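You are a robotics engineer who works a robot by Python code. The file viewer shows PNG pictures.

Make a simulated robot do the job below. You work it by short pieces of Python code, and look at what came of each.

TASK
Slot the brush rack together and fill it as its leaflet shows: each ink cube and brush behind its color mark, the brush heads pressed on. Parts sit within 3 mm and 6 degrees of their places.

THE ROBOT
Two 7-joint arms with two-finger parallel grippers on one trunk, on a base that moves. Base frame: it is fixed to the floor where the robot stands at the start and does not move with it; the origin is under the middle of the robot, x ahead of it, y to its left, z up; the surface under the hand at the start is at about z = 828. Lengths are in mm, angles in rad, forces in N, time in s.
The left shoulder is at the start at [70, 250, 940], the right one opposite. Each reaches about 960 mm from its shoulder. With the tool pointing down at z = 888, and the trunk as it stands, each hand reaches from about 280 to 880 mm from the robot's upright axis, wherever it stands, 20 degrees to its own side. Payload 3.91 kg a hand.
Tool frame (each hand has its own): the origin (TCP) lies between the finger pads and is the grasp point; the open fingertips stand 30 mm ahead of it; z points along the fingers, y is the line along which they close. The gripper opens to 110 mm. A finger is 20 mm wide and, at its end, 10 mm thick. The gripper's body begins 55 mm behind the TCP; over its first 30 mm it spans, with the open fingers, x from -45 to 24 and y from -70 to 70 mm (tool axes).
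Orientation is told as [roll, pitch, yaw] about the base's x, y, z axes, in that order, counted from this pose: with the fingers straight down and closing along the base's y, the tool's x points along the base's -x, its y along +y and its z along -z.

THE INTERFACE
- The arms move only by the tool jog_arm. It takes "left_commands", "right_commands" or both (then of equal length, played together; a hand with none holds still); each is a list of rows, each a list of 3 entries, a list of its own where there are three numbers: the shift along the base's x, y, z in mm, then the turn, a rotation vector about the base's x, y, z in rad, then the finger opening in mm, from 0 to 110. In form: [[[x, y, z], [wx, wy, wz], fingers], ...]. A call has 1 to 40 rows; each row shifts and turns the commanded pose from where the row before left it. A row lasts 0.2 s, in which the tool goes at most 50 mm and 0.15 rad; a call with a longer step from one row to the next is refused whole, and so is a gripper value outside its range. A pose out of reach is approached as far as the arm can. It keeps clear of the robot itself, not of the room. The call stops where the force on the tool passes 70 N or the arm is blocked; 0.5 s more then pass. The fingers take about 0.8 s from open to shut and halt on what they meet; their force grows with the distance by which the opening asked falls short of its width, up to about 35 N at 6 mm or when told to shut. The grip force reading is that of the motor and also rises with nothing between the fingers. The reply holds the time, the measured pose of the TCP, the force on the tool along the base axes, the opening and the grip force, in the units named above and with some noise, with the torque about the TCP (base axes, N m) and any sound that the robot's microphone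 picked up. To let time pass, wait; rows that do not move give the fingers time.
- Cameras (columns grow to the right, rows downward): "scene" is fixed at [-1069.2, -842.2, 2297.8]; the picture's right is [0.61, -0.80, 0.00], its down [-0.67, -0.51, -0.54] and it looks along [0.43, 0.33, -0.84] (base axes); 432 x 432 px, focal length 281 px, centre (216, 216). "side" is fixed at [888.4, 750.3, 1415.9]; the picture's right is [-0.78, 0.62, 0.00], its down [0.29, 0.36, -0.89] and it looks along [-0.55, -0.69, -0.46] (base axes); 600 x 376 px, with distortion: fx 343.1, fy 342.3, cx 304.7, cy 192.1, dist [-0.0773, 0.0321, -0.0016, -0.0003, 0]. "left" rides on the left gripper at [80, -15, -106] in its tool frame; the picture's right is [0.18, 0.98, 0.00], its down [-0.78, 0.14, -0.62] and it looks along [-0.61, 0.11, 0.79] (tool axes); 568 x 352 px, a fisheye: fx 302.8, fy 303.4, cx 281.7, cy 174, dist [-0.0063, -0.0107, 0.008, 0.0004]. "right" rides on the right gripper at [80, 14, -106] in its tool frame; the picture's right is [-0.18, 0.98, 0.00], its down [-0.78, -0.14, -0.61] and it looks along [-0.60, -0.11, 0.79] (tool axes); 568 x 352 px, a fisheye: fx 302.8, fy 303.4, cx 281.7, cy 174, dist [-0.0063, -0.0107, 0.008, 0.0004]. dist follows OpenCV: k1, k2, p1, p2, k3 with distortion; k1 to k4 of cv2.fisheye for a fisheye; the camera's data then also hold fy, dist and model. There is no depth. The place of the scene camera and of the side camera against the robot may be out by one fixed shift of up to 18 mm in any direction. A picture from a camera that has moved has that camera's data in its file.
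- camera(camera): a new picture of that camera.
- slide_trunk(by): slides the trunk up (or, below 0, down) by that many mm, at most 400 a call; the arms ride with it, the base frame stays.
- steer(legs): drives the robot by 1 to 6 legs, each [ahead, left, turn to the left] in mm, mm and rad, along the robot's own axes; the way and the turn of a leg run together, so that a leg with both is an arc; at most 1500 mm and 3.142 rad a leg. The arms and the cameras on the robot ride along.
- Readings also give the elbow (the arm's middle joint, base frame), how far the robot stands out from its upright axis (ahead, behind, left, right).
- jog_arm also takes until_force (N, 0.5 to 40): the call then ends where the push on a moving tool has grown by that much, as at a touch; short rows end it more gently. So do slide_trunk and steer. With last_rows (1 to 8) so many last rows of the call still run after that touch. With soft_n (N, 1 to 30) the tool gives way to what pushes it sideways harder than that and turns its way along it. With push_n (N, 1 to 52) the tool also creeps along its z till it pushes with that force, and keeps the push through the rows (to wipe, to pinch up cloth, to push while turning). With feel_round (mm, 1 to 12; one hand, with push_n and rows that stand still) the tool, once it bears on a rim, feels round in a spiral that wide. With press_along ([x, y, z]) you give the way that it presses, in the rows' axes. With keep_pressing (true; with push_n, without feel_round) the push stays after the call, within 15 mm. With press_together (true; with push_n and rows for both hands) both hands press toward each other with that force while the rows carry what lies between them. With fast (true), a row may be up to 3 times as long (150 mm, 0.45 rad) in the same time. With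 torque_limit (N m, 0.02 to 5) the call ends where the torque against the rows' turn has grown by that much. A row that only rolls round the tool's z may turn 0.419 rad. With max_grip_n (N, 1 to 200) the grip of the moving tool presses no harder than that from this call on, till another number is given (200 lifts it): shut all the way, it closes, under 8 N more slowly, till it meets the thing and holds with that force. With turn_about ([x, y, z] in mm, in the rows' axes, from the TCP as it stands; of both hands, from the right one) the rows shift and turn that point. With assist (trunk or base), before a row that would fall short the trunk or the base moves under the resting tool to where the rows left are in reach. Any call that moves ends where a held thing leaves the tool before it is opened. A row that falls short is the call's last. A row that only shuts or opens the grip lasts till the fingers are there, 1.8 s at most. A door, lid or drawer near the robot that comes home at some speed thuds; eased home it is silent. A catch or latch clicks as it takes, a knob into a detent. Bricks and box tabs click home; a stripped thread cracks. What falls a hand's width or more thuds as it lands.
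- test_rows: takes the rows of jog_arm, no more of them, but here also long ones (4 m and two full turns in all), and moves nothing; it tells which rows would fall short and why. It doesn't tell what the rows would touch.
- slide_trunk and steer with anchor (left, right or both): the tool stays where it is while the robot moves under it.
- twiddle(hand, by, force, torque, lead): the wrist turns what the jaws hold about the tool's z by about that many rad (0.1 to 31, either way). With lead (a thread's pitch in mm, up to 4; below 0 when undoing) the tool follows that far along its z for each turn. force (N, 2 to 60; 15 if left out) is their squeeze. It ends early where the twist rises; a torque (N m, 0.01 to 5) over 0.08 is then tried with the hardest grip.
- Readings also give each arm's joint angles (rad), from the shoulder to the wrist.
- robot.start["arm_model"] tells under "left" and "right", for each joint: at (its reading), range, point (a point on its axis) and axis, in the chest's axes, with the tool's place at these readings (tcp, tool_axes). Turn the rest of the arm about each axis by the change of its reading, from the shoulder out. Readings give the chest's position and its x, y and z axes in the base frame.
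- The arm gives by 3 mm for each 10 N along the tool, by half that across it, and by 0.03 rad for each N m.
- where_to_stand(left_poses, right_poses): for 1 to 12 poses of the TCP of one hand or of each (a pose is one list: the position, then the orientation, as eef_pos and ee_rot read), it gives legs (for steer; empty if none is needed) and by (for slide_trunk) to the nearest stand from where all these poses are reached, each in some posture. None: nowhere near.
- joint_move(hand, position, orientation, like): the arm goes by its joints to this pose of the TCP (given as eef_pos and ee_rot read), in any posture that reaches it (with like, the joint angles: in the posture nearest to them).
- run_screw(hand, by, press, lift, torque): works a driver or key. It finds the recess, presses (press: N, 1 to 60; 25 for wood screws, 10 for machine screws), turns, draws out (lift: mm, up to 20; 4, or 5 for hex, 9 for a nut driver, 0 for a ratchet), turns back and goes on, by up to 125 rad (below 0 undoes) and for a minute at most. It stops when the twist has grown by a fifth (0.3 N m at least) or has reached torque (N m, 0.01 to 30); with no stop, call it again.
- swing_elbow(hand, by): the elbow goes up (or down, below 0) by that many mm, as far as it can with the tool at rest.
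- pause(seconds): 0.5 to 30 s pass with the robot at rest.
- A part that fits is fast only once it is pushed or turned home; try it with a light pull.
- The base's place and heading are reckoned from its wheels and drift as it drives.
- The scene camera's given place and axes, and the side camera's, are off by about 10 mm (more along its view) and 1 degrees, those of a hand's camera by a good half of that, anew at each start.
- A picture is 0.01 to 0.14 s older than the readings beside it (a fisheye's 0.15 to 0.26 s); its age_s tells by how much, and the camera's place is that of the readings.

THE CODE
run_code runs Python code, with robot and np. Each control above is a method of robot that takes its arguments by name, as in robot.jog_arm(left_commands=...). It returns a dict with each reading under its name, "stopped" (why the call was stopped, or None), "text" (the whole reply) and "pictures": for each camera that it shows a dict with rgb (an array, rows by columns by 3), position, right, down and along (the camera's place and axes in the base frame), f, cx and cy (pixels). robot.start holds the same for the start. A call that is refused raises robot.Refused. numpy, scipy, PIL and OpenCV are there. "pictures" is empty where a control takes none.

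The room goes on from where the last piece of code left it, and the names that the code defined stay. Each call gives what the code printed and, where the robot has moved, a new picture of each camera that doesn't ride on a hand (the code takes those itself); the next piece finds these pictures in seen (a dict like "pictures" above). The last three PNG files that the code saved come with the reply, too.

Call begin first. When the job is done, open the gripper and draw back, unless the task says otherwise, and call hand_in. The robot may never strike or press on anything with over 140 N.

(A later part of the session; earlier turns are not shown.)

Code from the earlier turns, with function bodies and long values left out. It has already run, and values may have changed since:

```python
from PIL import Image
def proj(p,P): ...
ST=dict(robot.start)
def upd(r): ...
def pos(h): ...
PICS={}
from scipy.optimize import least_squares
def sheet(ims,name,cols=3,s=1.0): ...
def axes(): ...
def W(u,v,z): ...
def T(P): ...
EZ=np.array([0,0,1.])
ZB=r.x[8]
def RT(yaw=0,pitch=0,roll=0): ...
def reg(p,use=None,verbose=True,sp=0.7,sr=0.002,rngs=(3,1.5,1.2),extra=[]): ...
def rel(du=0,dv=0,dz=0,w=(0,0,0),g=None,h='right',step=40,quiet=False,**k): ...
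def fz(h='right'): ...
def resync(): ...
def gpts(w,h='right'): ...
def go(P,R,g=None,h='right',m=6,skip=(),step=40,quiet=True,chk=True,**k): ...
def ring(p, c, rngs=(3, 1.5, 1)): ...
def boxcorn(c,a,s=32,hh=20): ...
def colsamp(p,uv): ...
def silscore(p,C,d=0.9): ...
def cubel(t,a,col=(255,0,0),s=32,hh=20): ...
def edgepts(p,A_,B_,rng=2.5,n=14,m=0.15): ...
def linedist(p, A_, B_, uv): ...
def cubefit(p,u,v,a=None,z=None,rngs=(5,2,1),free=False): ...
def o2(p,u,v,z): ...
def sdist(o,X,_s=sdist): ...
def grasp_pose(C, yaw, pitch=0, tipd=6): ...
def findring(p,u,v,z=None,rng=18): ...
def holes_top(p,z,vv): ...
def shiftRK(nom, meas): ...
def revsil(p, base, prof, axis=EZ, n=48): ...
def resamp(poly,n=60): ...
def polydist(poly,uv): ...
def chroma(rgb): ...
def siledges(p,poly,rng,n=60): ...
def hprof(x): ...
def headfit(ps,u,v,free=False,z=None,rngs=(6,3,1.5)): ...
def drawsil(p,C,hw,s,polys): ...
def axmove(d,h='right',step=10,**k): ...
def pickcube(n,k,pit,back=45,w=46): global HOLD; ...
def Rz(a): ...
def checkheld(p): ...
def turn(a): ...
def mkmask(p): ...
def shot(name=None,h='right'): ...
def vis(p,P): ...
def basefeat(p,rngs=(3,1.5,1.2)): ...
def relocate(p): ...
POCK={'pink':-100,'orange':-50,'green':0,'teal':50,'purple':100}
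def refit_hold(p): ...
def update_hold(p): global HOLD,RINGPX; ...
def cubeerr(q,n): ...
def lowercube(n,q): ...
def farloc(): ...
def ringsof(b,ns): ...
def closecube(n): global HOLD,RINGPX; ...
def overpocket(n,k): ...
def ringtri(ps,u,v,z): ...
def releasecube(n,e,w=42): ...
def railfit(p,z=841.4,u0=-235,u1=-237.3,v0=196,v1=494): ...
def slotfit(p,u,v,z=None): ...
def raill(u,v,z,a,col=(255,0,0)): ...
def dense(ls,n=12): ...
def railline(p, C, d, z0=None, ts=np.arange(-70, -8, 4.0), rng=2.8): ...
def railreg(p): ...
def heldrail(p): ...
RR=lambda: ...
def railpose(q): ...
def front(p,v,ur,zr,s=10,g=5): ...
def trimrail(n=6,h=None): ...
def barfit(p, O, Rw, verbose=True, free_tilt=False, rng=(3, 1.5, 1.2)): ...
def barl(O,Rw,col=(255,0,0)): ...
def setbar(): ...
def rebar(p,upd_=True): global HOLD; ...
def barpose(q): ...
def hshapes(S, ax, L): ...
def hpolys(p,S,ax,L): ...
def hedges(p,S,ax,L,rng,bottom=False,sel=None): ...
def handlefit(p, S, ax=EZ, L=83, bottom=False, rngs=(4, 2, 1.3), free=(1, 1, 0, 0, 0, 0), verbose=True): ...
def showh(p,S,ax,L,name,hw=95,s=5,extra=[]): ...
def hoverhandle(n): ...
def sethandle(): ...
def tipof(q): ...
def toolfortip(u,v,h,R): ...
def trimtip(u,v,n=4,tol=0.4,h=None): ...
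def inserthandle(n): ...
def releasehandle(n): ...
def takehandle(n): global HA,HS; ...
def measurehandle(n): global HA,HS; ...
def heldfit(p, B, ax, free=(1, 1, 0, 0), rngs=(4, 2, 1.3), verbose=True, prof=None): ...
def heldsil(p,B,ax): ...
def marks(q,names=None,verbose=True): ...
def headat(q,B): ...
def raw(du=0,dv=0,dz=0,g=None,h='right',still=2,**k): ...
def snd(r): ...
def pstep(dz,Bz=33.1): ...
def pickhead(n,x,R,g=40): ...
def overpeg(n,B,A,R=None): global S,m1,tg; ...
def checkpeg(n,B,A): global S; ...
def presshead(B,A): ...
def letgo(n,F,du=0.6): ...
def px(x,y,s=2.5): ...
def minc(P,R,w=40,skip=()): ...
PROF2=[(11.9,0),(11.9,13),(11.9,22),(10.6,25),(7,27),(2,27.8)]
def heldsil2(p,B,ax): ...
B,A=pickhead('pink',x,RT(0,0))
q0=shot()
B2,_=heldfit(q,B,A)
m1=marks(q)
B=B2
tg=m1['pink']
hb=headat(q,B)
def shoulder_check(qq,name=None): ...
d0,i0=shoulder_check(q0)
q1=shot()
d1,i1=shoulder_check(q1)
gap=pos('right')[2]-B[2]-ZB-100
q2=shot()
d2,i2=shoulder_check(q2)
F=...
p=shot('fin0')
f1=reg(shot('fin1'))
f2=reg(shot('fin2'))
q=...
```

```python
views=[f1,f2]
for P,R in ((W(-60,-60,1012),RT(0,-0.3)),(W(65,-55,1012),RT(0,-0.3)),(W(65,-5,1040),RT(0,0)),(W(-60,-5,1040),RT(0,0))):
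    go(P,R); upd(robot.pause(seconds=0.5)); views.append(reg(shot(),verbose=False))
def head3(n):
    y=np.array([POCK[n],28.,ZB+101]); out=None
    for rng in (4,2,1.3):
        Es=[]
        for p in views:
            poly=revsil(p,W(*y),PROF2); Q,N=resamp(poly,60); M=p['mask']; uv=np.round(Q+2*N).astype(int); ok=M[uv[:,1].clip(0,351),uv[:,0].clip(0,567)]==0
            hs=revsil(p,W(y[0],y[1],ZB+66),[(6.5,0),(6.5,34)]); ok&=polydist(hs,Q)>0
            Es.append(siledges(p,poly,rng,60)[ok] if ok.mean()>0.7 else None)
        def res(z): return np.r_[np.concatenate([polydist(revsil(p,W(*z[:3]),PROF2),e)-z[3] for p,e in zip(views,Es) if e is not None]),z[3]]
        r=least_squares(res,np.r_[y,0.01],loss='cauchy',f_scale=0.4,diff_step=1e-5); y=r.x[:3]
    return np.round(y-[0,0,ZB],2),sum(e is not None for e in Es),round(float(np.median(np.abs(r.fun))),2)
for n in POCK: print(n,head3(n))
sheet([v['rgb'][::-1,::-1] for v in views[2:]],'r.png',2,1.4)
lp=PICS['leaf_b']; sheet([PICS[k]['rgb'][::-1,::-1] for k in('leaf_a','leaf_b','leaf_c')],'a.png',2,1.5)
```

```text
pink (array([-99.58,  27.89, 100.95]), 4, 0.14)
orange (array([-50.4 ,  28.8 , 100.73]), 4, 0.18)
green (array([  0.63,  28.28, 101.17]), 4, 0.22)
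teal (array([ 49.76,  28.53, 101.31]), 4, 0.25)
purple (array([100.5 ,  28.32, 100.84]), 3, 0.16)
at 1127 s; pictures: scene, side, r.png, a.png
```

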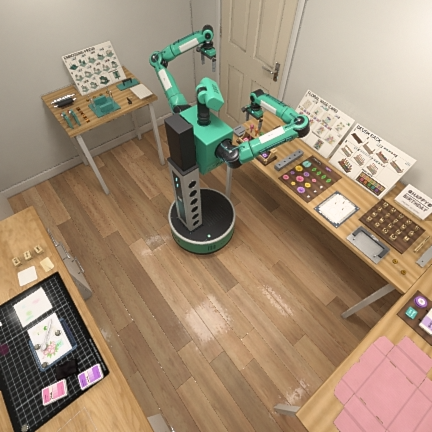

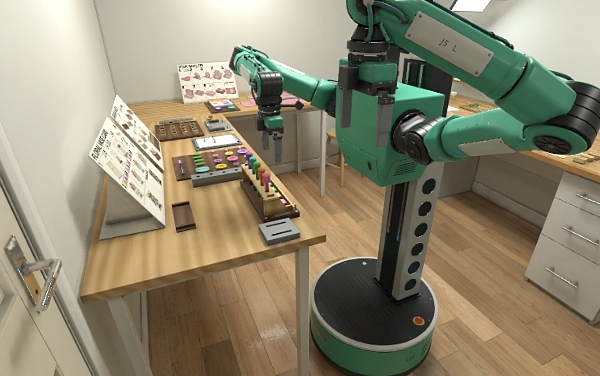

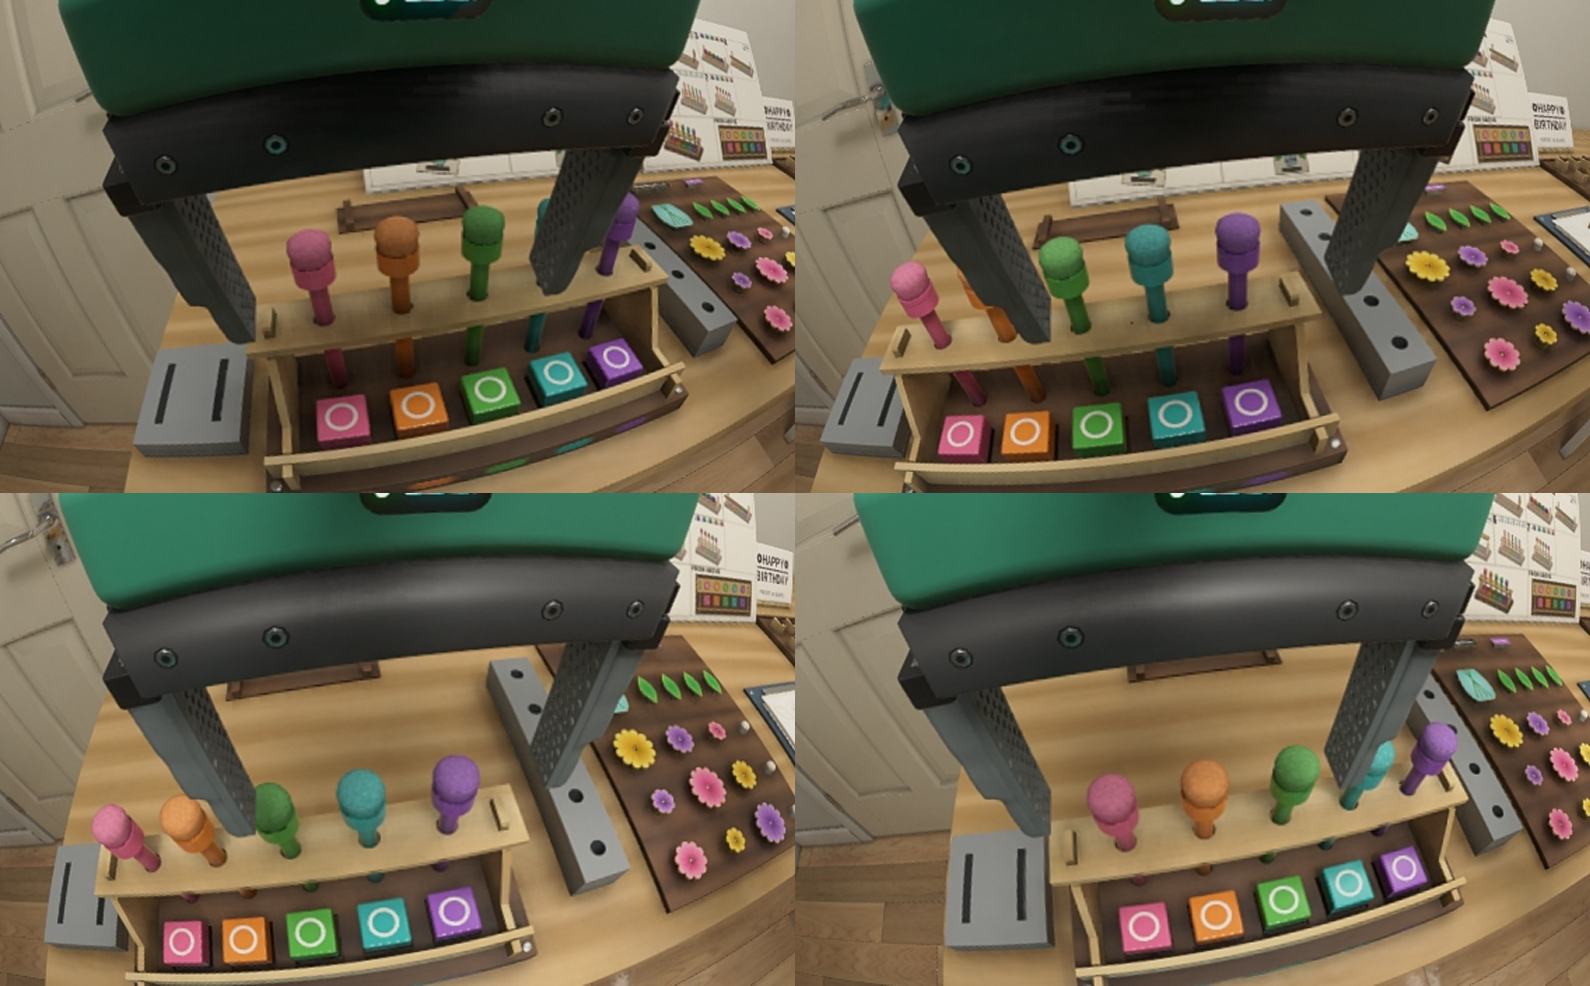

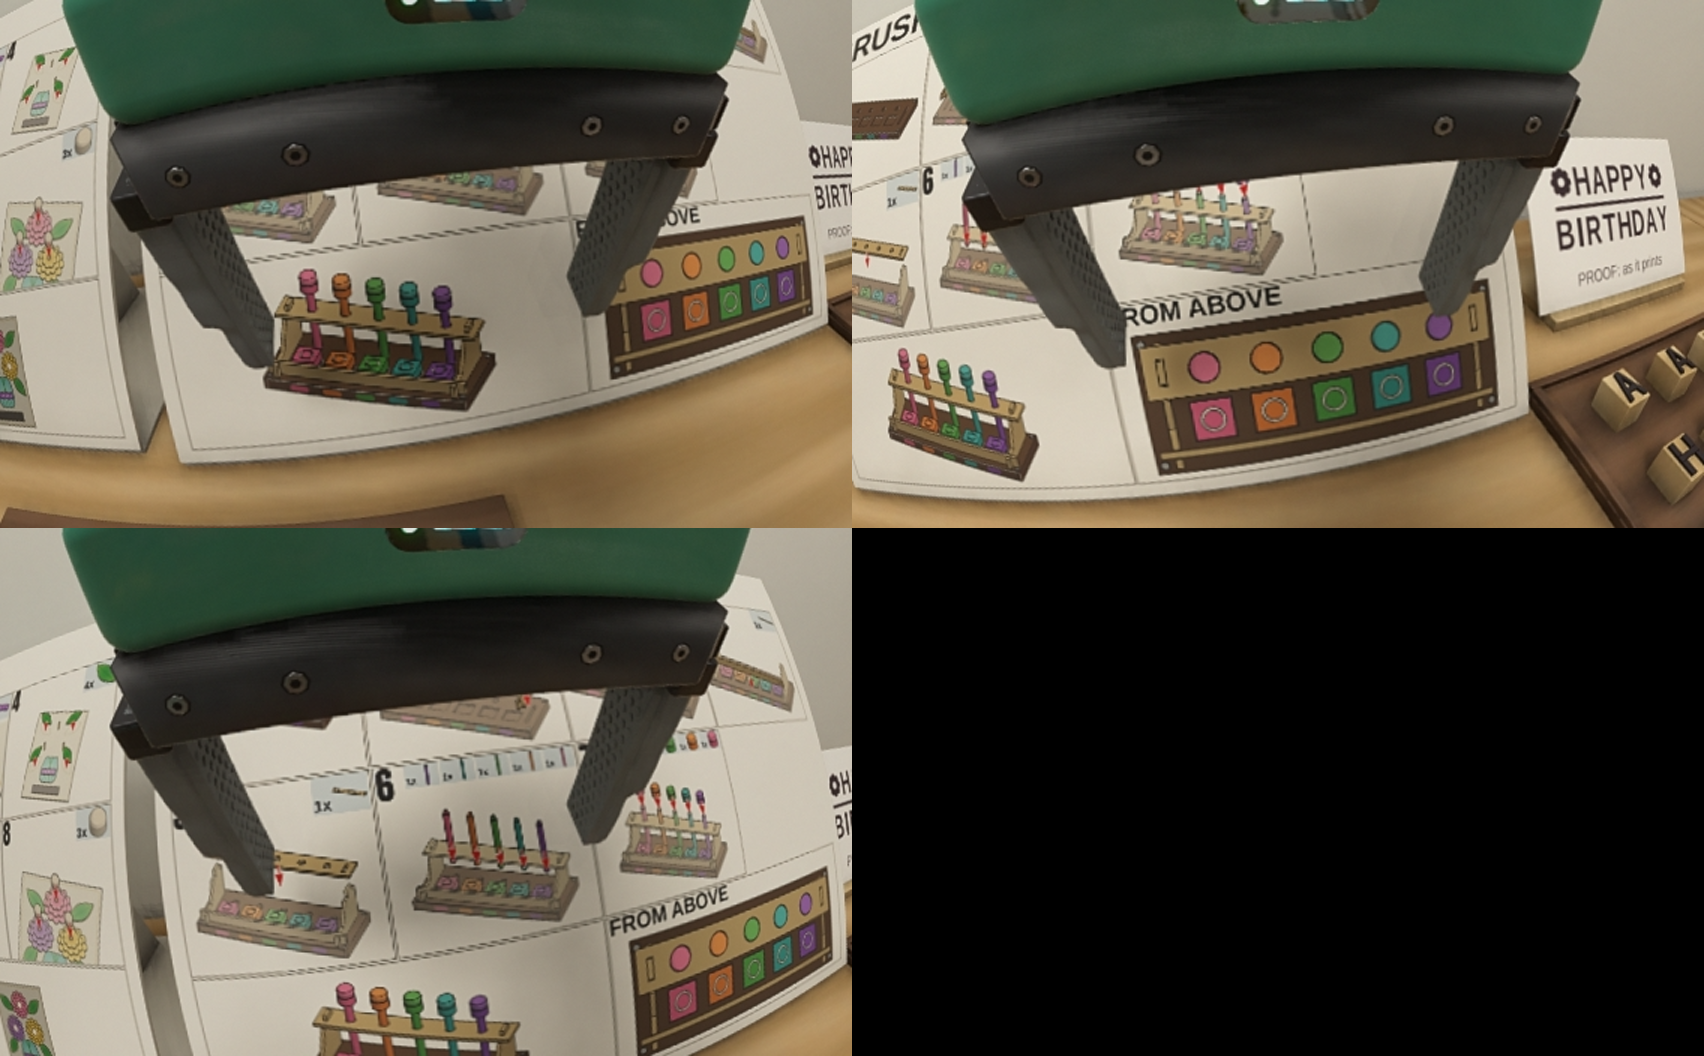

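```python
go(W(0,-10,1120),RT(0,0),g=110); go(W(60,-20,1200),RT(0,0),g=110); upd(robot.pause(seconds=3))
print(T(pos('right')),T(pos('left')),ST['right_gripper_width'],ST['left_gripper_width'])
p=shot('final'); Image.fromarray(p['rgb'][::-1,::-1]).resize((1420,880),Image.LANCZOS).save('r.png')
a=robot.camera(camera='side')['pictures']['side']; Image.fromarray(a['rgb'][80:310,70:350]).resize((1120,920),Image.LANCZOS).save('a.png')
```

```text
[  59.00353821  -19.19579131 1201.8       ] [-520.07089484  -33.69892844 1237.7       ] 109.7 110.3
at 1132 s; pictures: scene, side, r.png, a.png
```

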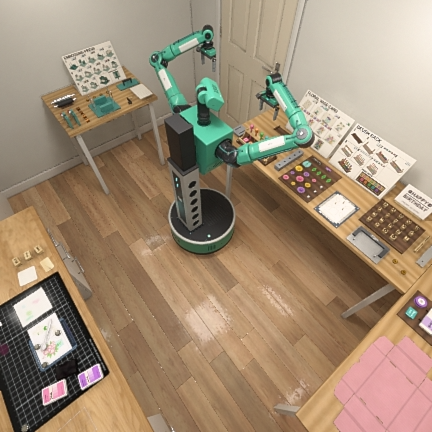

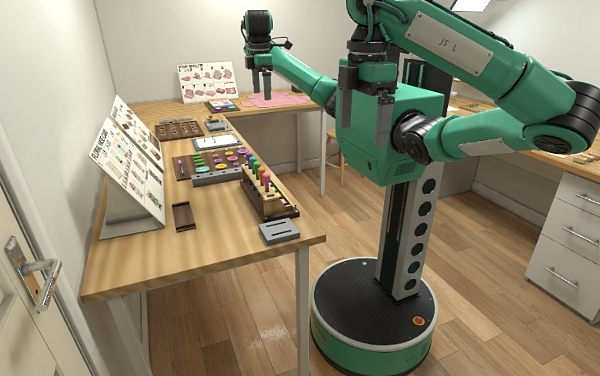

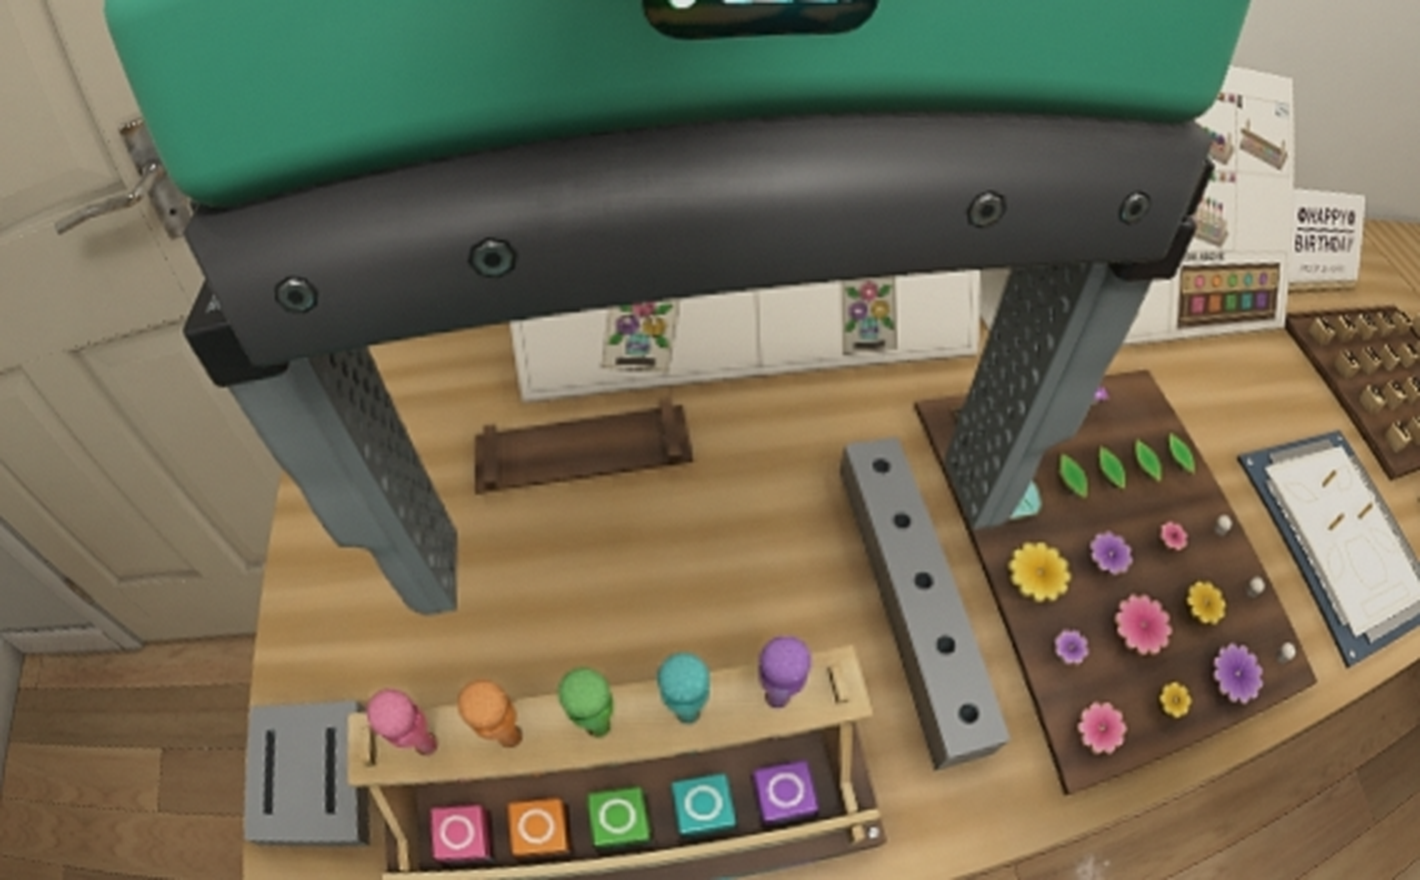

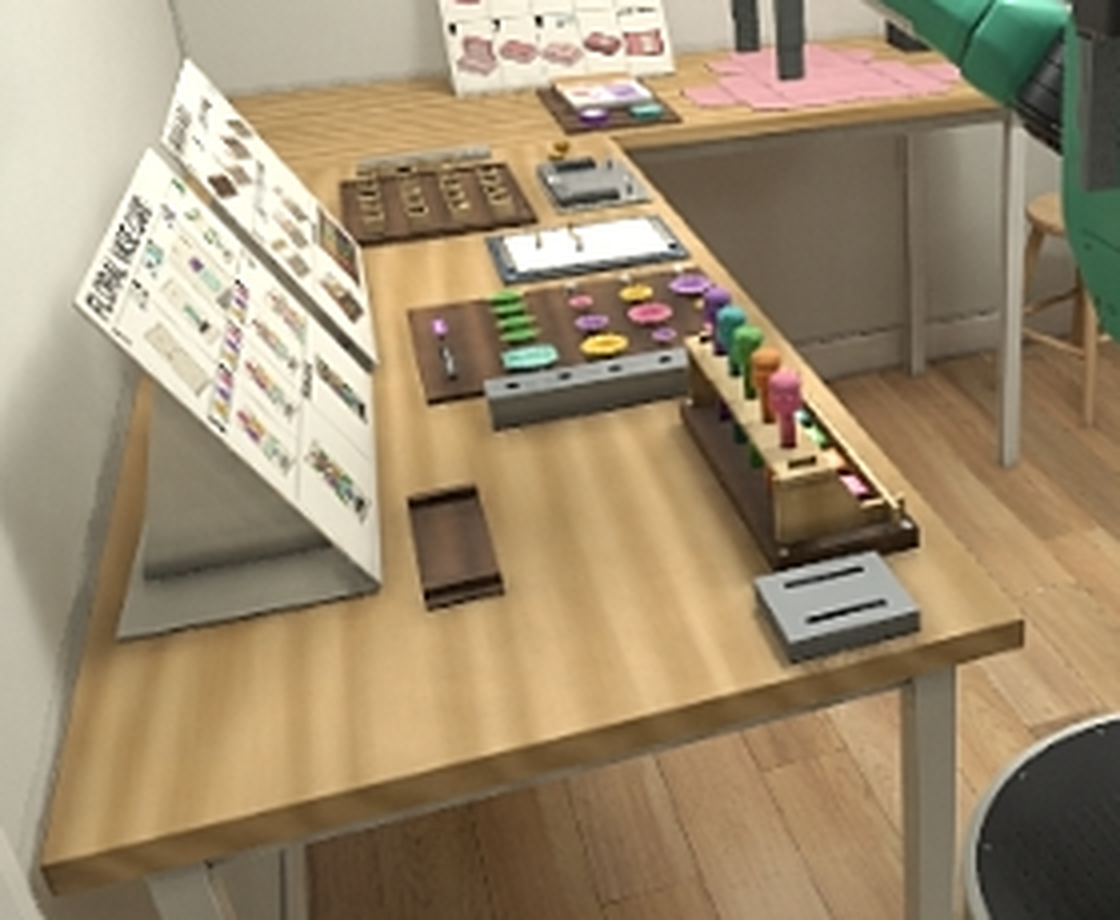

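Request:
hand_in()

```text
Handed in.
```

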